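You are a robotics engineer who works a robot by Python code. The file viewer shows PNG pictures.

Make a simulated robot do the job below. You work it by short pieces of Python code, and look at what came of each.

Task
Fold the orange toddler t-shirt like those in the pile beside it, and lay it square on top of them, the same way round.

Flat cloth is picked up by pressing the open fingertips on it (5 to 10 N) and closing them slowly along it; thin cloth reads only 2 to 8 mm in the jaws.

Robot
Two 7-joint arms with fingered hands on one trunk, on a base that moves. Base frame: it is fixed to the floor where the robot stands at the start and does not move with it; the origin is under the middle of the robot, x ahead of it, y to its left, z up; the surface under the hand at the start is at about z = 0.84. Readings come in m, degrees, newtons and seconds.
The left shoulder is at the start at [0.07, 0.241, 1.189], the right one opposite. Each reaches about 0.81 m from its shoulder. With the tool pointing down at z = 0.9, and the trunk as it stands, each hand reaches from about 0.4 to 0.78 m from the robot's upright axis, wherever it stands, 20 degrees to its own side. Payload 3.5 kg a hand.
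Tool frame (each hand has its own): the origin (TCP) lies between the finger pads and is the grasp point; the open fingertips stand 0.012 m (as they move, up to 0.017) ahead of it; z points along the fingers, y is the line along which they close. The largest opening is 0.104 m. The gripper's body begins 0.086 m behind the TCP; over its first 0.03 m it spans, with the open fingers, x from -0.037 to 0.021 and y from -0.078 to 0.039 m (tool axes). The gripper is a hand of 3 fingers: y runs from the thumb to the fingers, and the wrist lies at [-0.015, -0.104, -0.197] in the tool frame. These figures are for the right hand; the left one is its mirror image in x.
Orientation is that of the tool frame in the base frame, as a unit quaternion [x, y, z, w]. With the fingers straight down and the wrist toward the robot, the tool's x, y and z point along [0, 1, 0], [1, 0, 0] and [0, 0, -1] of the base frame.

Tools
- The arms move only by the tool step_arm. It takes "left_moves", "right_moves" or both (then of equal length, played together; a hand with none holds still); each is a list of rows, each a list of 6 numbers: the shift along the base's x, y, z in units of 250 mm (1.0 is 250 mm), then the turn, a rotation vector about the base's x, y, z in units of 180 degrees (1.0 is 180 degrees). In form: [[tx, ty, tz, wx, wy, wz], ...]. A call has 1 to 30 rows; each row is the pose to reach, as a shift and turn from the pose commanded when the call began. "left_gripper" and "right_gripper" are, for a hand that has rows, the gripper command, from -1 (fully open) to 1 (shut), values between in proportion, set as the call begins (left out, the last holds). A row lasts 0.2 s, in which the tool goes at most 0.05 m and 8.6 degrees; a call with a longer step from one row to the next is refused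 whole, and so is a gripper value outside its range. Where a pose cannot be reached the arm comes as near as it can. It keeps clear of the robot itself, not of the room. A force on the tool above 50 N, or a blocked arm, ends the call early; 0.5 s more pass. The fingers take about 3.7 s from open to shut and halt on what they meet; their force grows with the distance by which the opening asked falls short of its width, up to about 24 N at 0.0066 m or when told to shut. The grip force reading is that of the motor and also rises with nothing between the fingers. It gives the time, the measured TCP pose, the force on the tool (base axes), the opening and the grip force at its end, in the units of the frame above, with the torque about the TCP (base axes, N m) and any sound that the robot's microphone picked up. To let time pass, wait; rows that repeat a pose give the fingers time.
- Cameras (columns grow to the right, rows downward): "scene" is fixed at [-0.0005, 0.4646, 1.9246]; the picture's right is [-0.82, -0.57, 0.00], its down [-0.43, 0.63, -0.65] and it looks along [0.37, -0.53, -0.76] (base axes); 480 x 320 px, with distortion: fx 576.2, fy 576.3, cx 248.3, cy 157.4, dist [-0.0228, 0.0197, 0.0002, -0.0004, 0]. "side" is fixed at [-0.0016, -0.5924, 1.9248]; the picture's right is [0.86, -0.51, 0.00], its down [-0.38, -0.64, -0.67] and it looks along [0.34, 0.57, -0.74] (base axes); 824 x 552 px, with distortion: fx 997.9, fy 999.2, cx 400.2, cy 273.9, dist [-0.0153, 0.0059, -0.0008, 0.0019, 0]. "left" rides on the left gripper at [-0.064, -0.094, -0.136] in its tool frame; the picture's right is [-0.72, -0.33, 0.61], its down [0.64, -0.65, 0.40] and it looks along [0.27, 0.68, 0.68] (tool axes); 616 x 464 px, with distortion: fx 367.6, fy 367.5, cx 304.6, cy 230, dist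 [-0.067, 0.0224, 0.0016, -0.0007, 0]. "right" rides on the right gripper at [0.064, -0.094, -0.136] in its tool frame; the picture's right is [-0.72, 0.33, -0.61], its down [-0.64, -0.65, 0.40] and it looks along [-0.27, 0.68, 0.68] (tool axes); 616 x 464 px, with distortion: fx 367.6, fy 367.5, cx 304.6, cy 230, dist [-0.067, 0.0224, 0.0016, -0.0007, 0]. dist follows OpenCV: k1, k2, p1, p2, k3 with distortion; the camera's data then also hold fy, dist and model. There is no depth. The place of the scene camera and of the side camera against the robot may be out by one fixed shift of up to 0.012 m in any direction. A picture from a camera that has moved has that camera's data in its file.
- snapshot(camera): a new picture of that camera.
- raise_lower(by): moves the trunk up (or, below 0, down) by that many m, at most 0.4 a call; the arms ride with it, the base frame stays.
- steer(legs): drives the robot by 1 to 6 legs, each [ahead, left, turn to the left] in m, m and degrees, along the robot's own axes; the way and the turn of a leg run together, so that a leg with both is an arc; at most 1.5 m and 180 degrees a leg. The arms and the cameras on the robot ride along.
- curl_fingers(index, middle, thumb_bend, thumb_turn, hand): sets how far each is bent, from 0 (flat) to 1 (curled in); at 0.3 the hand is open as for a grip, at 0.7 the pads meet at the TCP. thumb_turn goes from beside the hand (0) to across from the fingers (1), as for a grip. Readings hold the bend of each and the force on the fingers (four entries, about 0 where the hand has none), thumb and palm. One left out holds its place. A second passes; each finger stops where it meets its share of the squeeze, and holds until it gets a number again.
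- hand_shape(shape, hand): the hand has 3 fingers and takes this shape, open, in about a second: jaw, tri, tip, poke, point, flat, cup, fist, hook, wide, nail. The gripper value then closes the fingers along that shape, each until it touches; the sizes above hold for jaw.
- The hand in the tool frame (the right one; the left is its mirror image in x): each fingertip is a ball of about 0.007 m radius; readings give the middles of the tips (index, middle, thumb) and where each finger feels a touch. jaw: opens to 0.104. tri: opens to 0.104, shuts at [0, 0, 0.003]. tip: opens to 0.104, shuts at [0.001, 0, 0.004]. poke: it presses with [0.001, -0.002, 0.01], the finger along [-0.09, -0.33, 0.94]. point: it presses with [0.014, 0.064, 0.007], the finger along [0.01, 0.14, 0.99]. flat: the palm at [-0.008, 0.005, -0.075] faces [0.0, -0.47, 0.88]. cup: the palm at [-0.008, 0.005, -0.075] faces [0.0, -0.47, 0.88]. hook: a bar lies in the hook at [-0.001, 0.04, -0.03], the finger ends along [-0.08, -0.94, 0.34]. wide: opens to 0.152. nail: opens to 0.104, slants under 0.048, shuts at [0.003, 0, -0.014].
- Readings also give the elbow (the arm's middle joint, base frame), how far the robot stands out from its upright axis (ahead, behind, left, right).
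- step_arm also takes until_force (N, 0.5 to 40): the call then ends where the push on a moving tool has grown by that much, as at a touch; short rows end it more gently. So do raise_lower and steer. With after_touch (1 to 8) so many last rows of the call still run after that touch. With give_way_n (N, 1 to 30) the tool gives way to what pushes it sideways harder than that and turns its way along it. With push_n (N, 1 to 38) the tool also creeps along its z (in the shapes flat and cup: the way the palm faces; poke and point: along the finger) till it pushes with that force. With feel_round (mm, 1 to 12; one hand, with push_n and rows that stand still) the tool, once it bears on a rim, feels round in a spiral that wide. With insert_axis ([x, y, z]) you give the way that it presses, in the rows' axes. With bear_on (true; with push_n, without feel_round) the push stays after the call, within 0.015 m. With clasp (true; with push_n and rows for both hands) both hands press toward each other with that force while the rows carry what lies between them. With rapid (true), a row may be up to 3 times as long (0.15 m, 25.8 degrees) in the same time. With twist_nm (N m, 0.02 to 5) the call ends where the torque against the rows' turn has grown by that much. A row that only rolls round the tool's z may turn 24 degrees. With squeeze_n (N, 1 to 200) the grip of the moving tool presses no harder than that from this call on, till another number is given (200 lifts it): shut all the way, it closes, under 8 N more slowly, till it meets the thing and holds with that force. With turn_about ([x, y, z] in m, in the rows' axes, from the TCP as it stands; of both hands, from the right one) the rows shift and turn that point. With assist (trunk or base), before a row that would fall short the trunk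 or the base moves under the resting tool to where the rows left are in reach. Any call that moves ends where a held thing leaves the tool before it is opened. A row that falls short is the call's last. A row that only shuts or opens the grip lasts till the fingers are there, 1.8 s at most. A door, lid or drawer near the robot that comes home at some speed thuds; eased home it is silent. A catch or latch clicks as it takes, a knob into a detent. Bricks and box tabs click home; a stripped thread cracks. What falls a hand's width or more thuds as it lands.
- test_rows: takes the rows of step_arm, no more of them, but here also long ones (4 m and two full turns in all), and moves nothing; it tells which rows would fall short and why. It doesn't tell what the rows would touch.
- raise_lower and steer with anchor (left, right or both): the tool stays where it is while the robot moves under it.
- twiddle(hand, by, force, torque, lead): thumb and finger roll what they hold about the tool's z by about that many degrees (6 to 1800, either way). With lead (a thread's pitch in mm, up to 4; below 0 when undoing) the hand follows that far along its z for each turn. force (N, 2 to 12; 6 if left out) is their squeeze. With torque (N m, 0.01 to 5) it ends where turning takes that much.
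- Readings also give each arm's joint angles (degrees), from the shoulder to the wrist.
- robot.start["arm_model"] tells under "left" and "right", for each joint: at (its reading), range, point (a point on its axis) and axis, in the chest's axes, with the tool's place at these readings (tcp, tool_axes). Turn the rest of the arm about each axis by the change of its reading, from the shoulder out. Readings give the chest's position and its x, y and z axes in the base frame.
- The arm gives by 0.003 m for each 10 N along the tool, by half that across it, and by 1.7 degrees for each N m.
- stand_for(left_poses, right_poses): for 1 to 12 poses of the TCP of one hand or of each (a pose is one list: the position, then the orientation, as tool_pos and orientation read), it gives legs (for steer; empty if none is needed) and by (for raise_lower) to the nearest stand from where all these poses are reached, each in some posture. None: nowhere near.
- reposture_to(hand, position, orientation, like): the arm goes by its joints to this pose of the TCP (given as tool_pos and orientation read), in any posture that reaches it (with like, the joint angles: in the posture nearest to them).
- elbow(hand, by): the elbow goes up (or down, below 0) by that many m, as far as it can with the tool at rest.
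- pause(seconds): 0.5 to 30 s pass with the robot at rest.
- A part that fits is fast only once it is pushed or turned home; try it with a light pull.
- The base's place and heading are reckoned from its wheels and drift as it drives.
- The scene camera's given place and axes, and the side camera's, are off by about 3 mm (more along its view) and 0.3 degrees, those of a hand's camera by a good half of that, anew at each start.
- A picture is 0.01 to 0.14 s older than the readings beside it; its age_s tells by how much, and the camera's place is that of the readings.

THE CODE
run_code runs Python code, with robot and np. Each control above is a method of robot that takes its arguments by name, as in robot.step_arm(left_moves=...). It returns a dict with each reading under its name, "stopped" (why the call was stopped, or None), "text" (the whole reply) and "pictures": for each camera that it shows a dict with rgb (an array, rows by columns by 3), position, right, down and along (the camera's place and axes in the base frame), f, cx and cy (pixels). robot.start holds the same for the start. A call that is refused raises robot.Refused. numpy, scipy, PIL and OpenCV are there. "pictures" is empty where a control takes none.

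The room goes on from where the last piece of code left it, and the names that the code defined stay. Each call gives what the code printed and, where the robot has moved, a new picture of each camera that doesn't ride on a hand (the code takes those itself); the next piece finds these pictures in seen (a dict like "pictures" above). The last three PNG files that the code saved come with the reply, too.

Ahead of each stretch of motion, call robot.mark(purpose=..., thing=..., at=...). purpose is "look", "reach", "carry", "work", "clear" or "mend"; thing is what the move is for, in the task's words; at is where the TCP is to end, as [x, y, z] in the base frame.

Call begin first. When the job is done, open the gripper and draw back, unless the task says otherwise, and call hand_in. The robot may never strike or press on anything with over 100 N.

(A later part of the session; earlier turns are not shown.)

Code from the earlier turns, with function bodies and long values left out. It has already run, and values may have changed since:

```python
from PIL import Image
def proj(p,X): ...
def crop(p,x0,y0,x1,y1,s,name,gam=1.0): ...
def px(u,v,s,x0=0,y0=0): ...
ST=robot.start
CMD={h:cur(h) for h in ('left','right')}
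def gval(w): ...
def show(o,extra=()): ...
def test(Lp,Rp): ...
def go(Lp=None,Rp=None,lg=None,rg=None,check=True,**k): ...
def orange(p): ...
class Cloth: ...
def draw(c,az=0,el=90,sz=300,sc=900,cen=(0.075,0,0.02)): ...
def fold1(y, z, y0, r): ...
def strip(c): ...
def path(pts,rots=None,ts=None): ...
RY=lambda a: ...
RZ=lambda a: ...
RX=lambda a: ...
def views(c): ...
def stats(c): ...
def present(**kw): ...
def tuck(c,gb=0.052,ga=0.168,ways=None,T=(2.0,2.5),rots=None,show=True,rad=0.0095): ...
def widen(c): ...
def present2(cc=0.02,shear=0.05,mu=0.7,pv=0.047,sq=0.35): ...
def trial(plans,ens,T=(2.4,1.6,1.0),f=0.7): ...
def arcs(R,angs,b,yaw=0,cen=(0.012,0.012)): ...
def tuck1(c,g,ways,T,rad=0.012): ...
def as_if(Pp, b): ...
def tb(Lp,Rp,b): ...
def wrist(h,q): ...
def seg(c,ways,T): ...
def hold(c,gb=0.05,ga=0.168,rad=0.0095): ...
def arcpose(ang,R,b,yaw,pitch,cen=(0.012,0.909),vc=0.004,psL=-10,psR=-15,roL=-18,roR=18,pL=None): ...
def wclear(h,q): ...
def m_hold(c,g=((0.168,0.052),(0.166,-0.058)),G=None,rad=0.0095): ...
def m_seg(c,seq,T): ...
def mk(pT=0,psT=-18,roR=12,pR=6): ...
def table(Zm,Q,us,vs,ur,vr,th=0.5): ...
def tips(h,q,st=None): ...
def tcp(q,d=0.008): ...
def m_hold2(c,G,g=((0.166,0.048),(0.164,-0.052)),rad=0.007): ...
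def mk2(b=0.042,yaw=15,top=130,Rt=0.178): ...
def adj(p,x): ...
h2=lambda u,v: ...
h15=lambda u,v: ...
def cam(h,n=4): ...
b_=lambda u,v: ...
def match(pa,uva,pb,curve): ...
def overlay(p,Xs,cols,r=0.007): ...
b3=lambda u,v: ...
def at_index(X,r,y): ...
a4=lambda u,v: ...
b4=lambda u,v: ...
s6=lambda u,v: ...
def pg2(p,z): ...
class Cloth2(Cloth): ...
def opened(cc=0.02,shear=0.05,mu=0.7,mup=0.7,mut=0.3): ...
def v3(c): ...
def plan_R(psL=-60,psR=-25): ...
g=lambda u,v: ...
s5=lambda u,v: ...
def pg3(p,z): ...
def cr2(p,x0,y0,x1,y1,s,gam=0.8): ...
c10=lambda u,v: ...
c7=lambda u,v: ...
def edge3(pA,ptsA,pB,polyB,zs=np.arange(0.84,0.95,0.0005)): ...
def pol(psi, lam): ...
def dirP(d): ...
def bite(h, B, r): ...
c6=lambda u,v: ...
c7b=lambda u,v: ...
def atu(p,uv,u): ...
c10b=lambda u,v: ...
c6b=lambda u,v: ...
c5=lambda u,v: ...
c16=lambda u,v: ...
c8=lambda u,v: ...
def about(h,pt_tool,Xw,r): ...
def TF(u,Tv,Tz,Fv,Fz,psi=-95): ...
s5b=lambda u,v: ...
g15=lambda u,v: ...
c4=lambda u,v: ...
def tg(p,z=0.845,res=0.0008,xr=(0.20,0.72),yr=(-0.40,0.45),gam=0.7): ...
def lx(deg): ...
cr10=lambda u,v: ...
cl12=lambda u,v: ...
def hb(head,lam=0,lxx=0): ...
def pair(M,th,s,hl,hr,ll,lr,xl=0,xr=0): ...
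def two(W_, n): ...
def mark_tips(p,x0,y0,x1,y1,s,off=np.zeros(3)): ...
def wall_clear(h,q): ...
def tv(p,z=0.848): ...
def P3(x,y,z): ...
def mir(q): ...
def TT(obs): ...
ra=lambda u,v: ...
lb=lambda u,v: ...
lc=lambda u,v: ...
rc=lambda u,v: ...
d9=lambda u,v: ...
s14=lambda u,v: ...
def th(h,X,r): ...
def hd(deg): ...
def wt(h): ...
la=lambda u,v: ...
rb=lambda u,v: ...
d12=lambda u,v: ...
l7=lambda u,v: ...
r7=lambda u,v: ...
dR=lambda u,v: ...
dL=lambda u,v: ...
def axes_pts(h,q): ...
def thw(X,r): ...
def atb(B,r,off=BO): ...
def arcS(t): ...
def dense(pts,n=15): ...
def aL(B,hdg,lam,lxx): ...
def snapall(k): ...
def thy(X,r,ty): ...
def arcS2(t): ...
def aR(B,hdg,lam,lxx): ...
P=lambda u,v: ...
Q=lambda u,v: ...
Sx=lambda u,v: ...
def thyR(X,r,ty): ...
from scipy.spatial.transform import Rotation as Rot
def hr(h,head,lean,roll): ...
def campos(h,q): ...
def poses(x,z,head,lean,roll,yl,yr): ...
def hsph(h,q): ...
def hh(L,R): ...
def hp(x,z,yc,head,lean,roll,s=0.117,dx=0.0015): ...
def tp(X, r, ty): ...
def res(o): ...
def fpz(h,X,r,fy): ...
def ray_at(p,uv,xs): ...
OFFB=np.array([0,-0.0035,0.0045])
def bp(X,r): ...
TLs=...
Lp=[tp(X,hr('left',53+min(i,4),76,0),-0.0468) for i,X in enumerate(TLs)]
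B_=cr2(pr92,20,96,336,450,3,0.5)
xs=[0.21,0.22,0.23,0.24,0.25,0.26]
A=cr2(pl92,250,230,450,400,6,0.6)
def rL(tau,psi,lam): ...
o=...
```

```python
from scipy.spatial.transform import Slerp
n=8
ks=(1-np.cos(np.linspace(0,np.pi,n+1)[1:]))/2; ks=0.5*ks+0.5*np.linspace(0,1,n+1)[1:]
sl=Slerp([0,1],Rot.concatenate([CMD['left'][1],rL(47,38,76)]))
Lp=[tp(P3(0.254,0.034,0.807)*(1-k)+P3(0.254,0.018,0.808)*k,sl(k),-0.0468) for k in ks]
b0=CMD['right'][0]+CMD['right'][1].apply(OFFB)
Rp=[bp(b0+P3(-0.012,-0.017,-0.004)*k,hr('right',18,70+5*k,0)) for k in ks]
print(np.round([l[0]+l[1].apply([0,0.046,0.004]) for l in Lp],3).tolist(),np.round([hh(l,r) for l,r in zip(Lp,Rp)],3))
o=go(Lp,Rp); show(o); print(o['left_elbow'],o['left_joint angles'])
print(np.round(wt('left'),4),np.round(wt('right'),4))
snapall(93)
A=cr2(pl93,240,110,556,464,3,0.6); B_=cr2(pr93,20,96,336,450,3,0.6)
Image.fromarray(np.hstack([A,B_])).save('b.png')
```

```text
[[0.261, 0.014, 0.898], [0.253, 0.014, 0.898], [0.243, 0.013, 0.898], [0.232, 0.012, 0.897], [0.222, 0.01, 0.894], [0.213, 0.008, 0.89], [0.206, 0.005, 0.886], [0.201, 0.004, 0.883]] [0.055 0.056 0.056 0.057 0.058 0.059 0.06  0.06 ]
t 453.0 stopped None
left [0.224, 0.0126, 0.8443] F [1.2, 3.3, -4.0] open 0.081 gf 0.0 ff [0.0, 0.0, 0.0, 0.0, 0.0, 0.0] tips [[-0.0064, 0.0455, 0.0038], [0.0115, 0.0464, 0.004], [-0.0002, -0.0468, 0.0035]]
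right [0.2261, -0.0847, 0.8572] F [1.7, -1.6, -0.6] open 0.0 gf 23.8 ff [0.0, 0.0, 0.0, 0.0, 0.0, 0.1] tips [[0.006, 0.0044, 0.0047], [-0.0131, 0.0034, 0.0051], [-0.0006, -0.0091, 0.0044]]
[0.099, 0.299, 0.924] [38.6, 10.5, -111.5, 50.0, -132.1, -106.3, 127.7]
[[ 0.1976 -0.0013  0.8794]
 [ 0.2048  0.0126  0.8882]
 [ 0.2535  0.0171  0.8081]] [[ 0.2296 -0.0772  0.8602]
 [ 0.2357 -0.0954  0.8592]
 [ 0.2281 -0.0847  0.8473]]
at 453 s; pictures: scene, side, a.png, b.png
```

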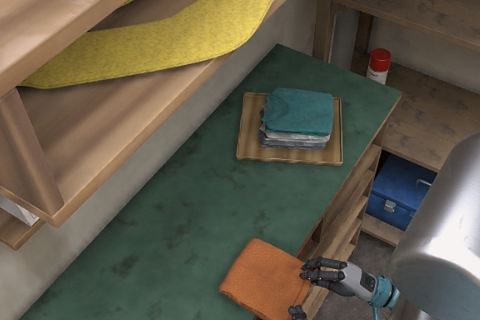

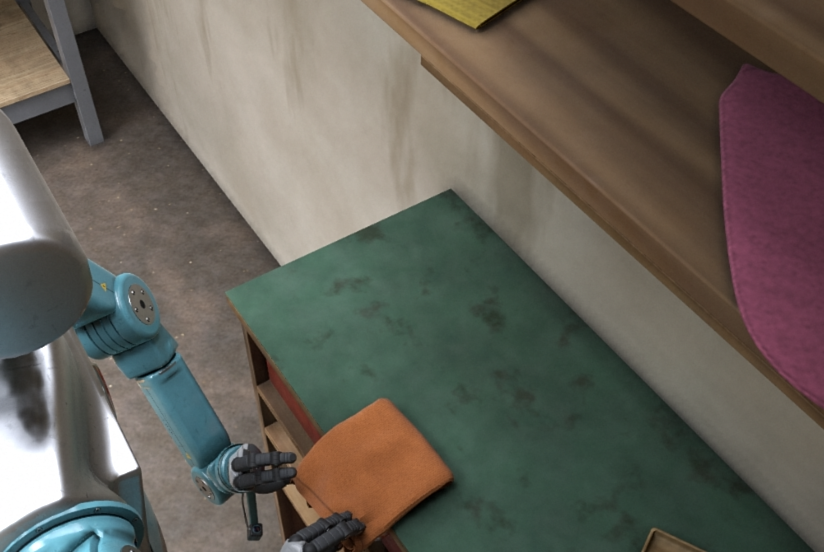

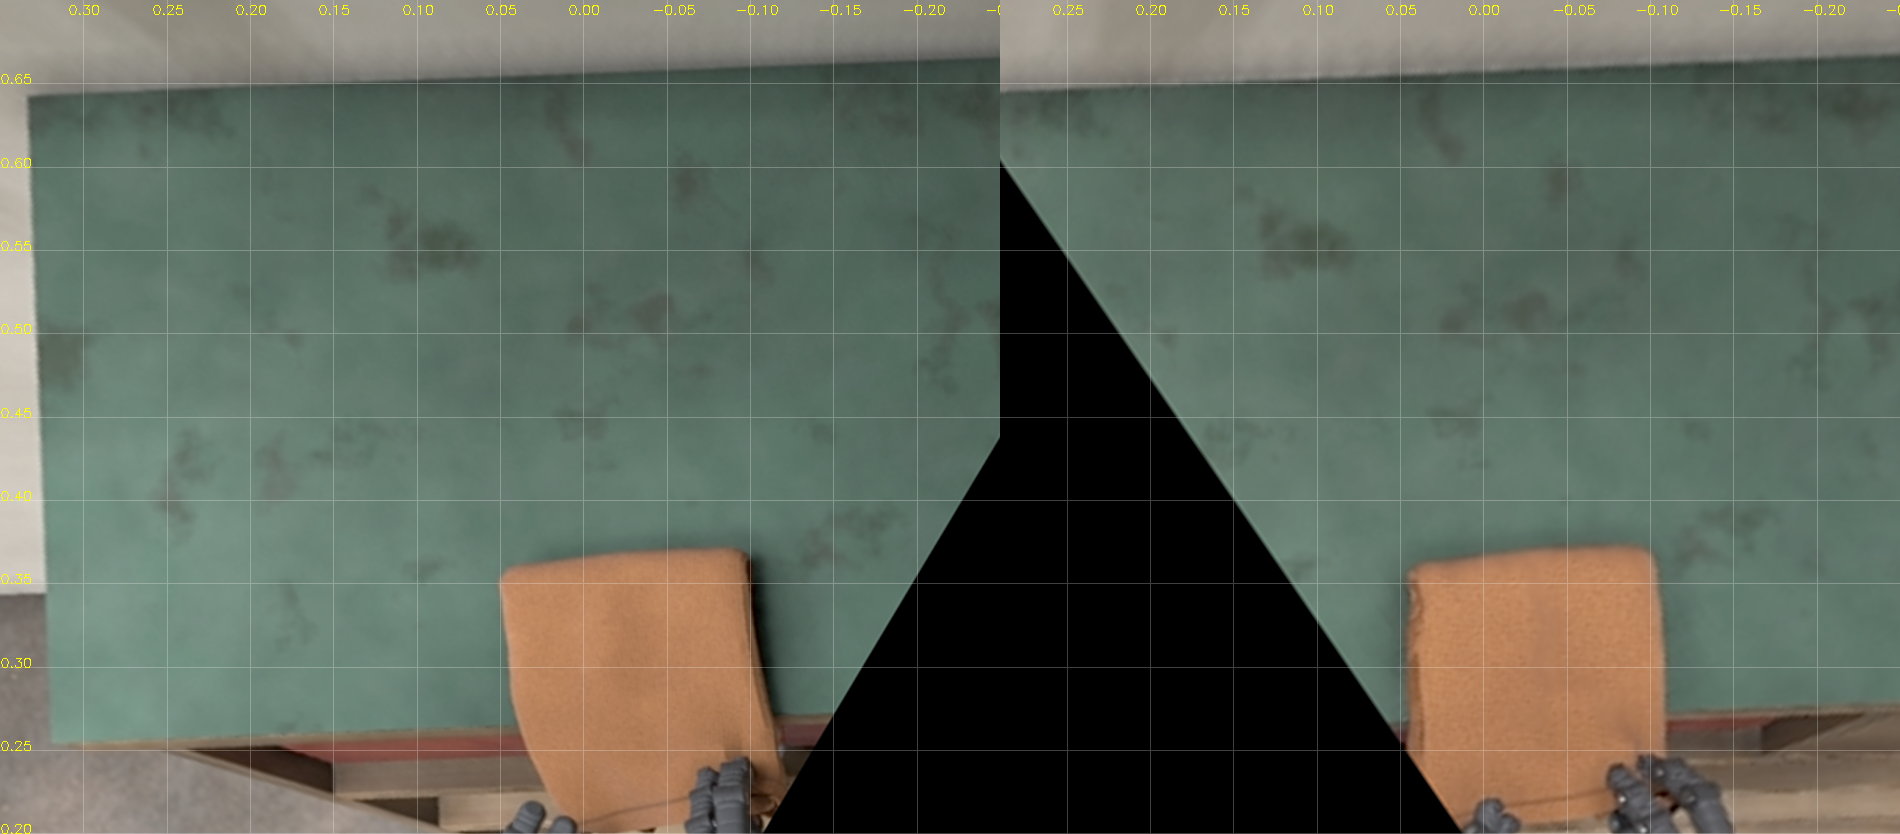

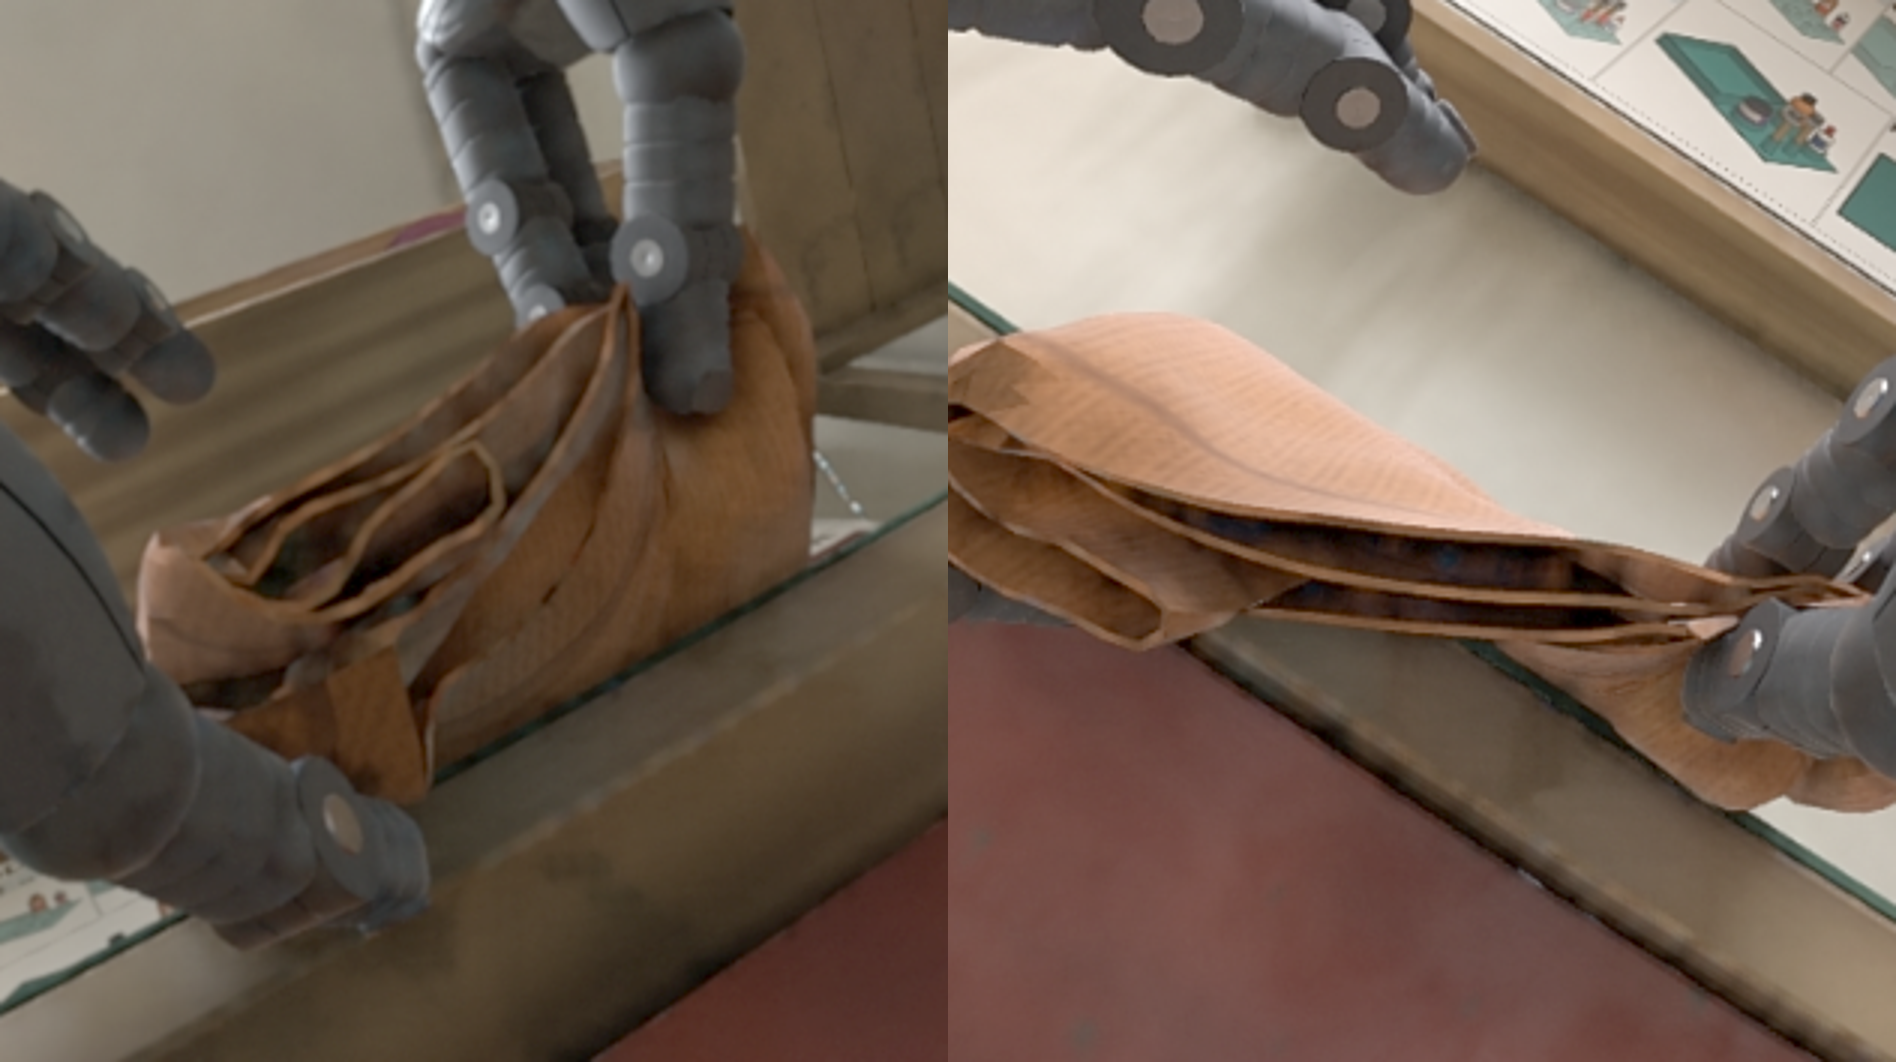

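```python
for nm,l,r in [('Lflap corner',(482,447),(212,610)),('Lhem fold',(205,555),(10,405)),('hem peak',(160,533),(52,338))]:
    print(nm,TT([(pl93,px(*l,3,240,110)),(pr93,px(*r,3,20,96))]))
xs=[0.21,0.22,0.23,0.24,0.25,0.26]
for nm,l in [('tip low',(425,795)),('tip up',(395,645)),('band base',(325,680)),('sh corner',(195,712)),('front edge',(432,700))]:
    print(nm,ray_at(pl93,px(*l,3,240,110),xs))
A=cr2(pl93,260,250,440,420,7,0.45); Image.fromarray(A).save('a.png')
B_=cr2(pr93,0,180,200,340,6,0.5); Image.fromarray(B_).save('b.png')
crop(D93,240,390,470,552,6,'c.png',0.6)
```

```text
Lflap corner (array([ 0.2071, -0.0169,  0.8085]), array([0.0009, 0.0009]))
Lhem fold (array([0.2073, 0.0222, 0.8157]), array([0.0005, 0.0005]))
hem peak (array([0.2056, 0.0245, 0.8255]), array([0.0002, 0.0002]))
tip low [[0.21, 0.027, 0.755], [0.22, 0.022, 0.768], [0.23, 0.016, 0.781], [0.24, 0.011, 0.795], [0.25, 0.006, 0.808], [0.26, 0.0, 0.821]]
tip up [[0.21, 0.016, 0.777], [0.22, 0.009, 0.795], [0.23, 0.001, 0.812], [0.24, -0.006, 0.83], [0.25, -0.013, 0.847], [0.26, -0.021, 0.865]]
band base [[0.21, 0.024, 0.778], [0.22, 0.018, 0.795], [0.23, 0.013, 0.813], [0.24, 0.007, 0.83], [0.25, 0.001, 0.848], [0.26, -0.005, 0.866]]
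sh corner [[0.21, 0.036, 0.784], [0.22, 0.033, 0.802], [0.23, 0.029, 0.821], [0.24, 0.025, 0.84], [0.25, 0.022, 0.859], [0.26, 0.018, 0.877]]
front edge [[0.21, 0.019, 0.766], [0.22, 0.012, 0.781], [0.23, 0.006, 0.797], [0.24, -0.001, 0.812], [0.25, -0.008, 0.827], [0.26, -0.015, 0.843]]
at 453 s; pictures: a.png, b.png, c.png
```

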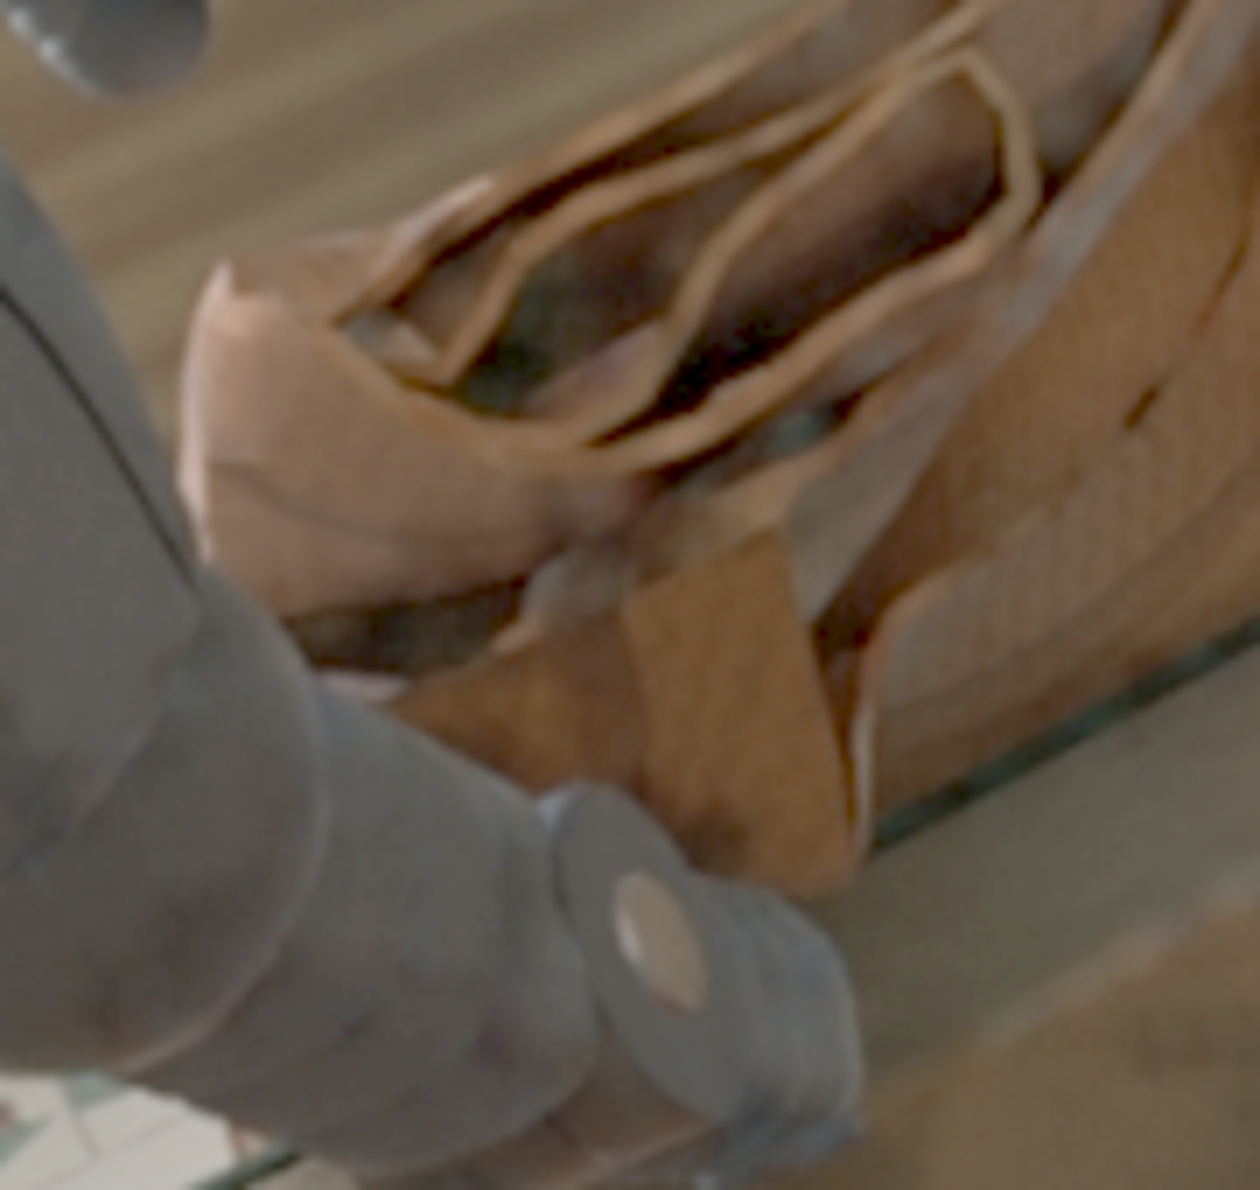

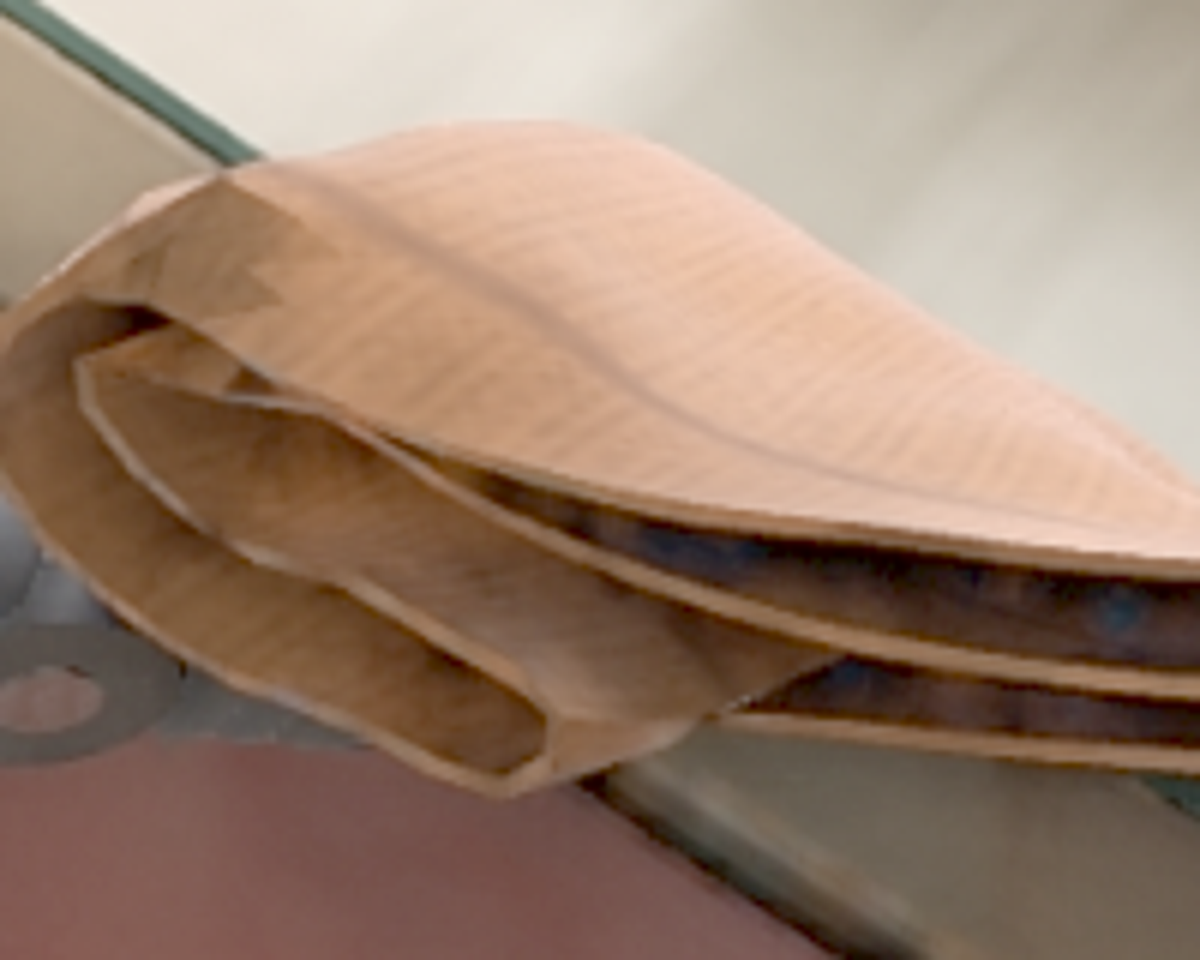

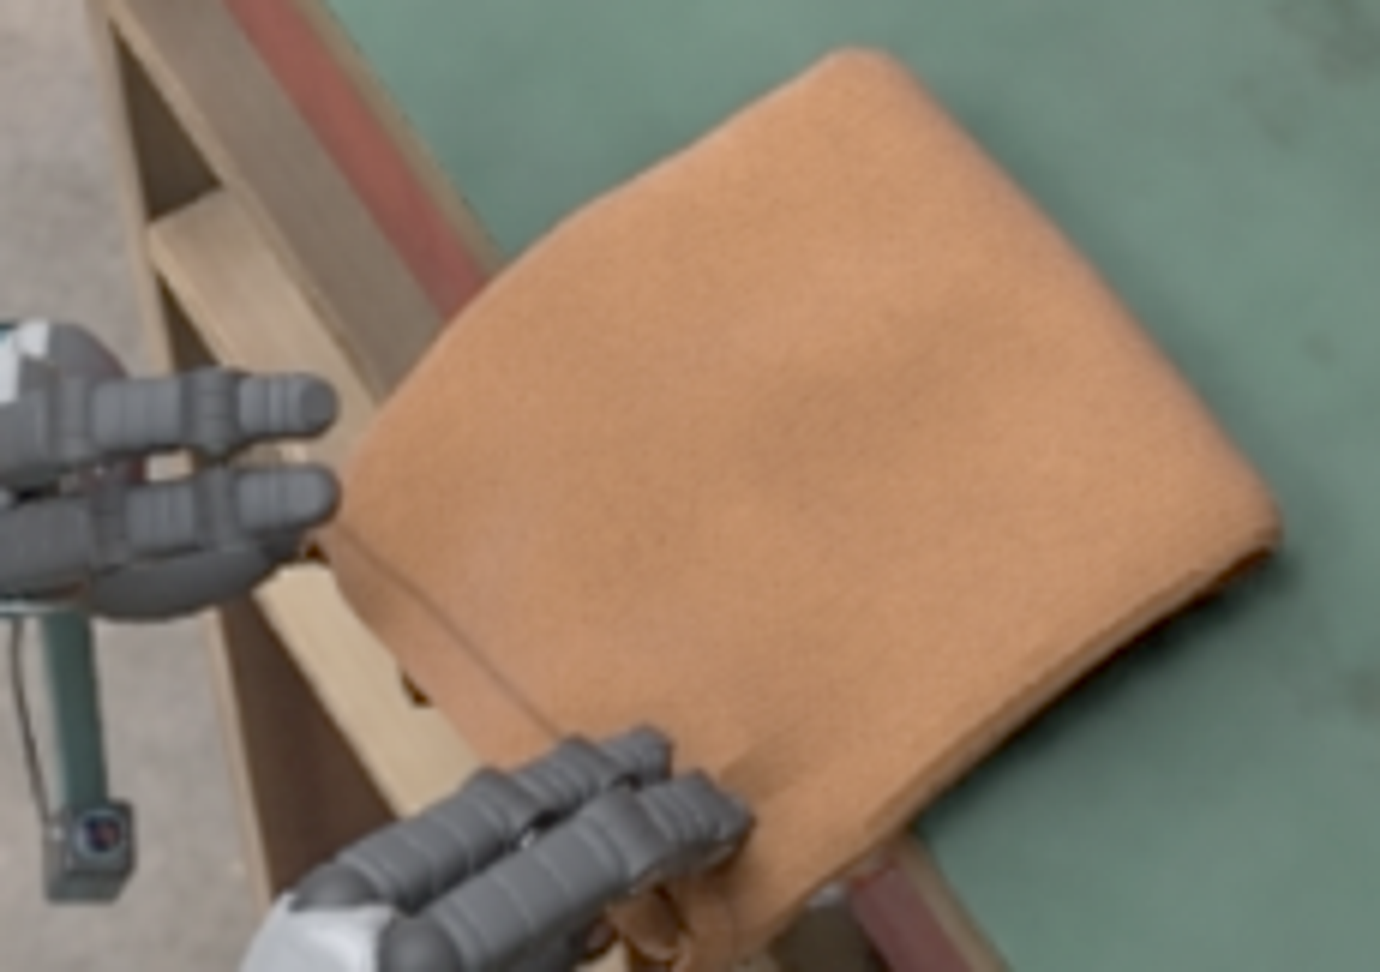

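```python
TLs=[(0.2545,0.022,0.806),(0.255,0.028,0.808),(0.255,0.030,0.815),(0.255,0.028,0.822),(0.254,0.024,0.826),(0.253,0.021,0.827)]
Lp=[tp(X,rL(47+4*(i+1)/6,38,76),-0.0468+0.0028*min(i+1,5)) for i,X in enumerate(TLs)]
o=go(Lp,None,gval(0.052),None); show(o)
print(np.round(wt('left'),4))
snapall(94)
A=cr2(pl94,260,220,460,420,5,0.45); B_=cr2(pr94,0,150,170,350,5,0.5)
Image.fromarray(np.hstack([A,B_])).save('b.png')
```

```text
t 454.5 stopped None
left [0.2301, 0.0181, 0.8501] F [1.2, 3.1, -4.3] open 0.051 gf 0.1 ff [0.0, 0.0, 0.1, 0.0, 0.0, 0.0] tips [[-0.0059, 0.0332, 0.0041], [0.0107, 0.0332, 0.0041], [-0.0001, -0.0345, 0.003]]
right [0.2261, -0.0845, 0.8573] F [1.6, -1.9, -0.6] open 0.0 gf 23.8 ff [0.1, 0.0, 0.0, 0.0, 0.0, 0.1] tips [[0.006, 0.0044, 0.0047], [-0.0131, 0.0034, 0.0051], [-0.0006, -0.0091, 0.0044]]
[[0.2093 0.0061 0.8742]
 [0.2158 0.0192 0.8822]
 [0.2541 0.0213 0.8253]]
at 455 s; pictures: scene, side, a.png, b.png
```

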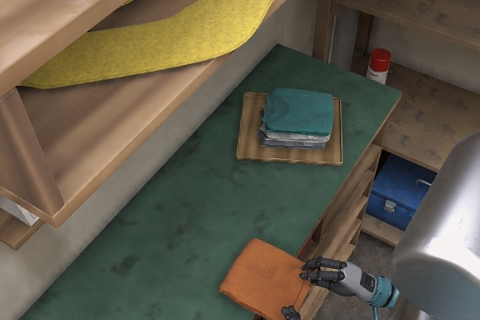

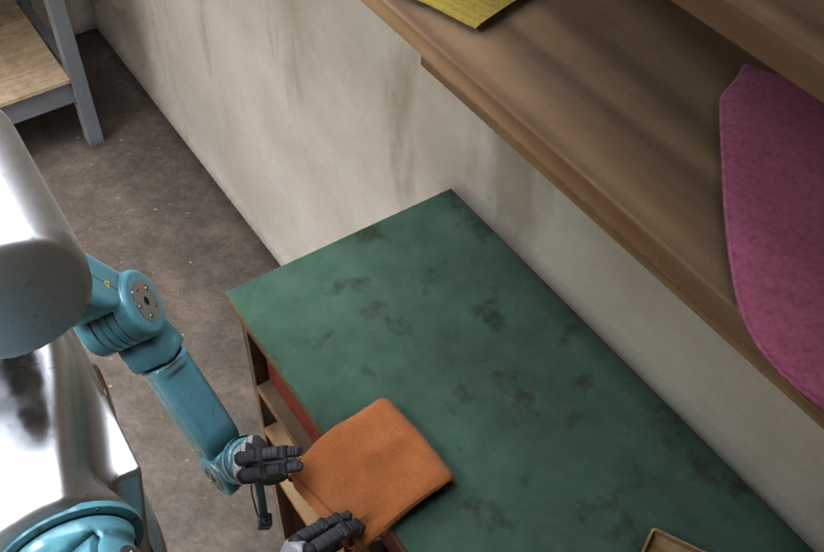

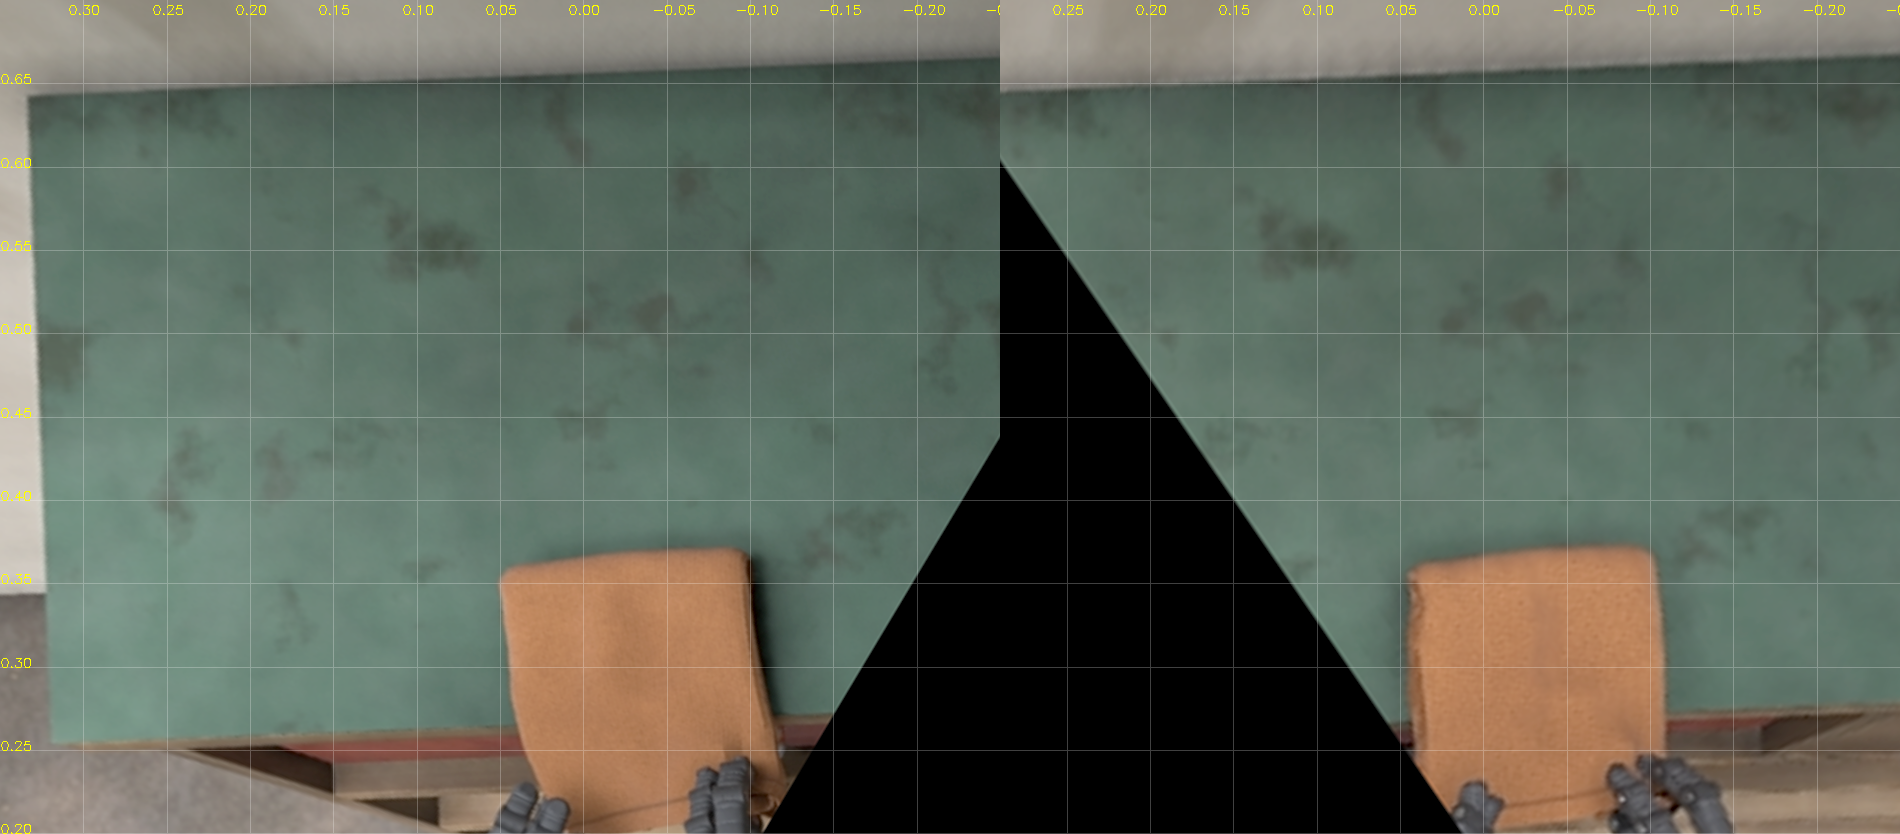

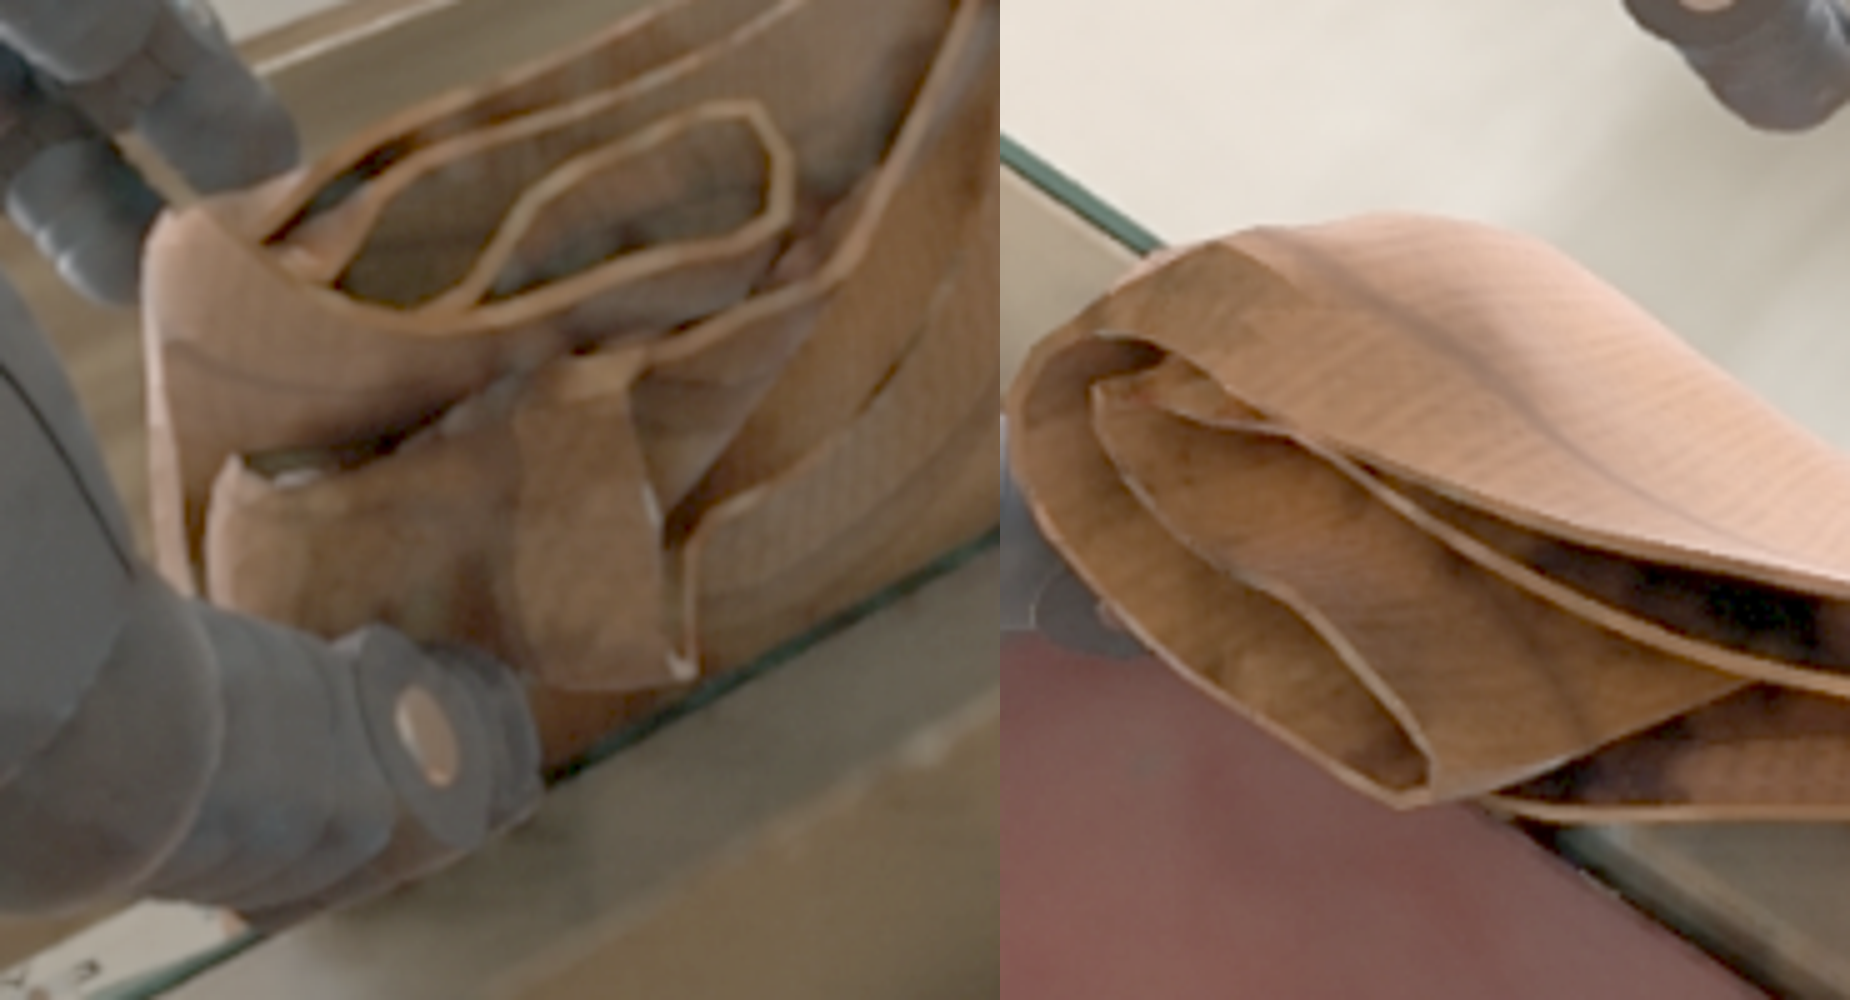

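```python
xs=[0.22,0.23,0.24,0.25,0.26]
for nm,l in [('tip',(690,672)),('fold in',(635,375)),('fold band',(530,400)),('sh corner',(232,460)),('seam@thumb',(540,685)),('front bend',(700,525))]:
    print(nm,ray_at(pl94,px(*l,5,260,220),xs))
print('tip 93/94',TT([(pl93,px(855,865,7,260,250)),(pl94,px(690,672,5,260,220))]))
print('fold 93/94',TT([(pl93,px(780,525,7,260,250)),(pl94,px(632,385,5,260,220))]))
print('hem fold',TT([(pl94,px(265,240,5,260,220)),(pr94,px(100,335,5,0,150))]),'flap',TT([(pl94,px(760,105,5,260,220)),(pr94,px(430,765,5,0,150))]))
A=cr2(pl94,280,270,440,400,9,0.6); Image.fromarray(A).save('a.png')
```

```text
tip [[0.22, 0.028, 0.759], [0.23, 0.02, 0.776], [0.24, 0.012, 0.792], [0.25, 0.005, 0.809], [0.26, -0.003, 0.825]]
fold in [[0.22, 0.008, 0.795], [0.23, -0.004, 0.819], [0.24, -0.016, 0.843], [0.25, -0.028, 0.868], [0.26, -0.04, 0.892]]
fold band [[0.22, 0.014, 0.799], [0.23, 0.003, 0.825], [0.24, -0.007, 0.85], [0.25, -0.018, 0.875], [0.26, -0.029, 0.9]]
sh corner [[0.22, 0.032, 0.815], [0.23, 0.025, 0.844], [0.24, 0.018, 0.873], [0.25, 0.012, 0.901], [0.26, 0.005, 0.93]]
seam@thumb [[0.22, 0.033, 0.765], [0.23, 0.026, 0.783], [0.24, 0.02, 0.801], [0.25, 0.013, 0.818], [0.26, 0.007, 0.836]]
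front bend [[0.22, 0.018, 0.772], [0.23, 0.009, 0.791], [0.24, -0.001, 0.81], [0.25, -0.011, 0.829], [0.26, -0.02, 0.848]]
tip 93/94 (array([0.2492, 0.0053, 0.8076]), array([0.0001, 0.0001]))
fold 93/94 (array([0.2208, 0.0081, 0.796 ]), array([0.0003, 0.0003]))
hem fold (array([0.2049, 0.0244, 0.8185]), array([0.0021, 0.0021])) flap (array([ 0.2094, -0.0152,  0.8069]), array([0.0006, 0.0006]))
at 455 s; pictures: a.png
```

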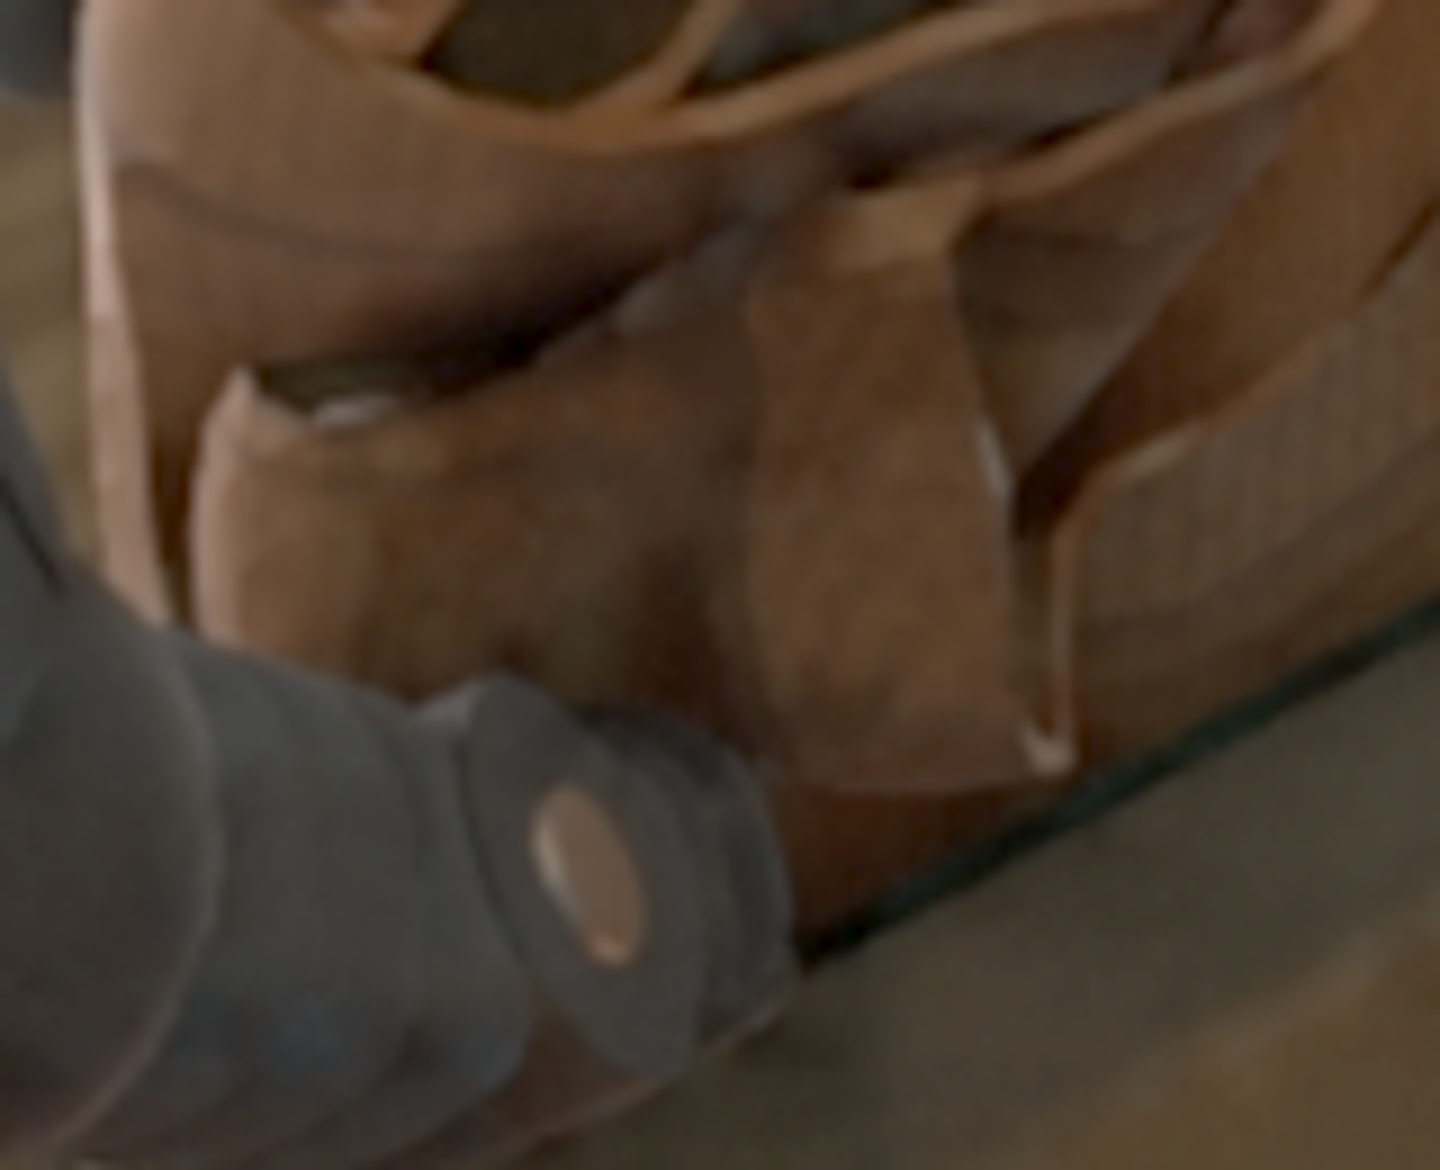

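```python
robot.mark(purpose='reach',thing="folded orange t-shirt's left corner (all layers)",at=[0.246,0.02,0.835])
r=rL(51,38,76); Lp=[]
for i in range(12):
    k=min(1,(i+1)/8.5); Lp.append(tp((0.254-0.004*k,0.021-0.001*k,0.826+0.003*k),r,-0.0335+0.0225*k))
o=go(Lp,None,1,None); show(o)
print(np.round(wt('left'),4))
snapall(95)
A=cr2(pl95,240,190,440,400,5,0.45); B_=cr2(pr95,0,140,170,350,5,0.5)
Image.fromarray(np.hstack([A,B_])).save('b.png')
```

```text
t 457.3 stopped None
left [0.2406, 0.0202, 0.8357] F [1.4, 3.7, -3.4] open 0.0 gf 24.1 ff [0.1, 0.0, 0.1, 0.0, 0.0, 0.0] tips [[-0.0054, 0.0031, 0.0043], [0.0136, 0.0025, 0.0052], [0.0008, -0.0145, 0.005]]
right [0.2261, -0.0845, 0.8573] F [1.6, -1.7, -0.4] open 0.0 gf 24.1 ff [0.0, 0.1, 0.1, 0.0, 0.0, 0.1] tips [[0.006, 0.0044, 0.0047], [-0.0131, 0.0034, 0.0051], [-0.0006, -0.0091, 0.0044]]
[[0.2394 0.0129 0.8374]
 [0.2478 0.0274 0.8464]
 [0.2535 0.02   0.8273]]
at 458 s; pictures: scene, side, a.png, b.png
```

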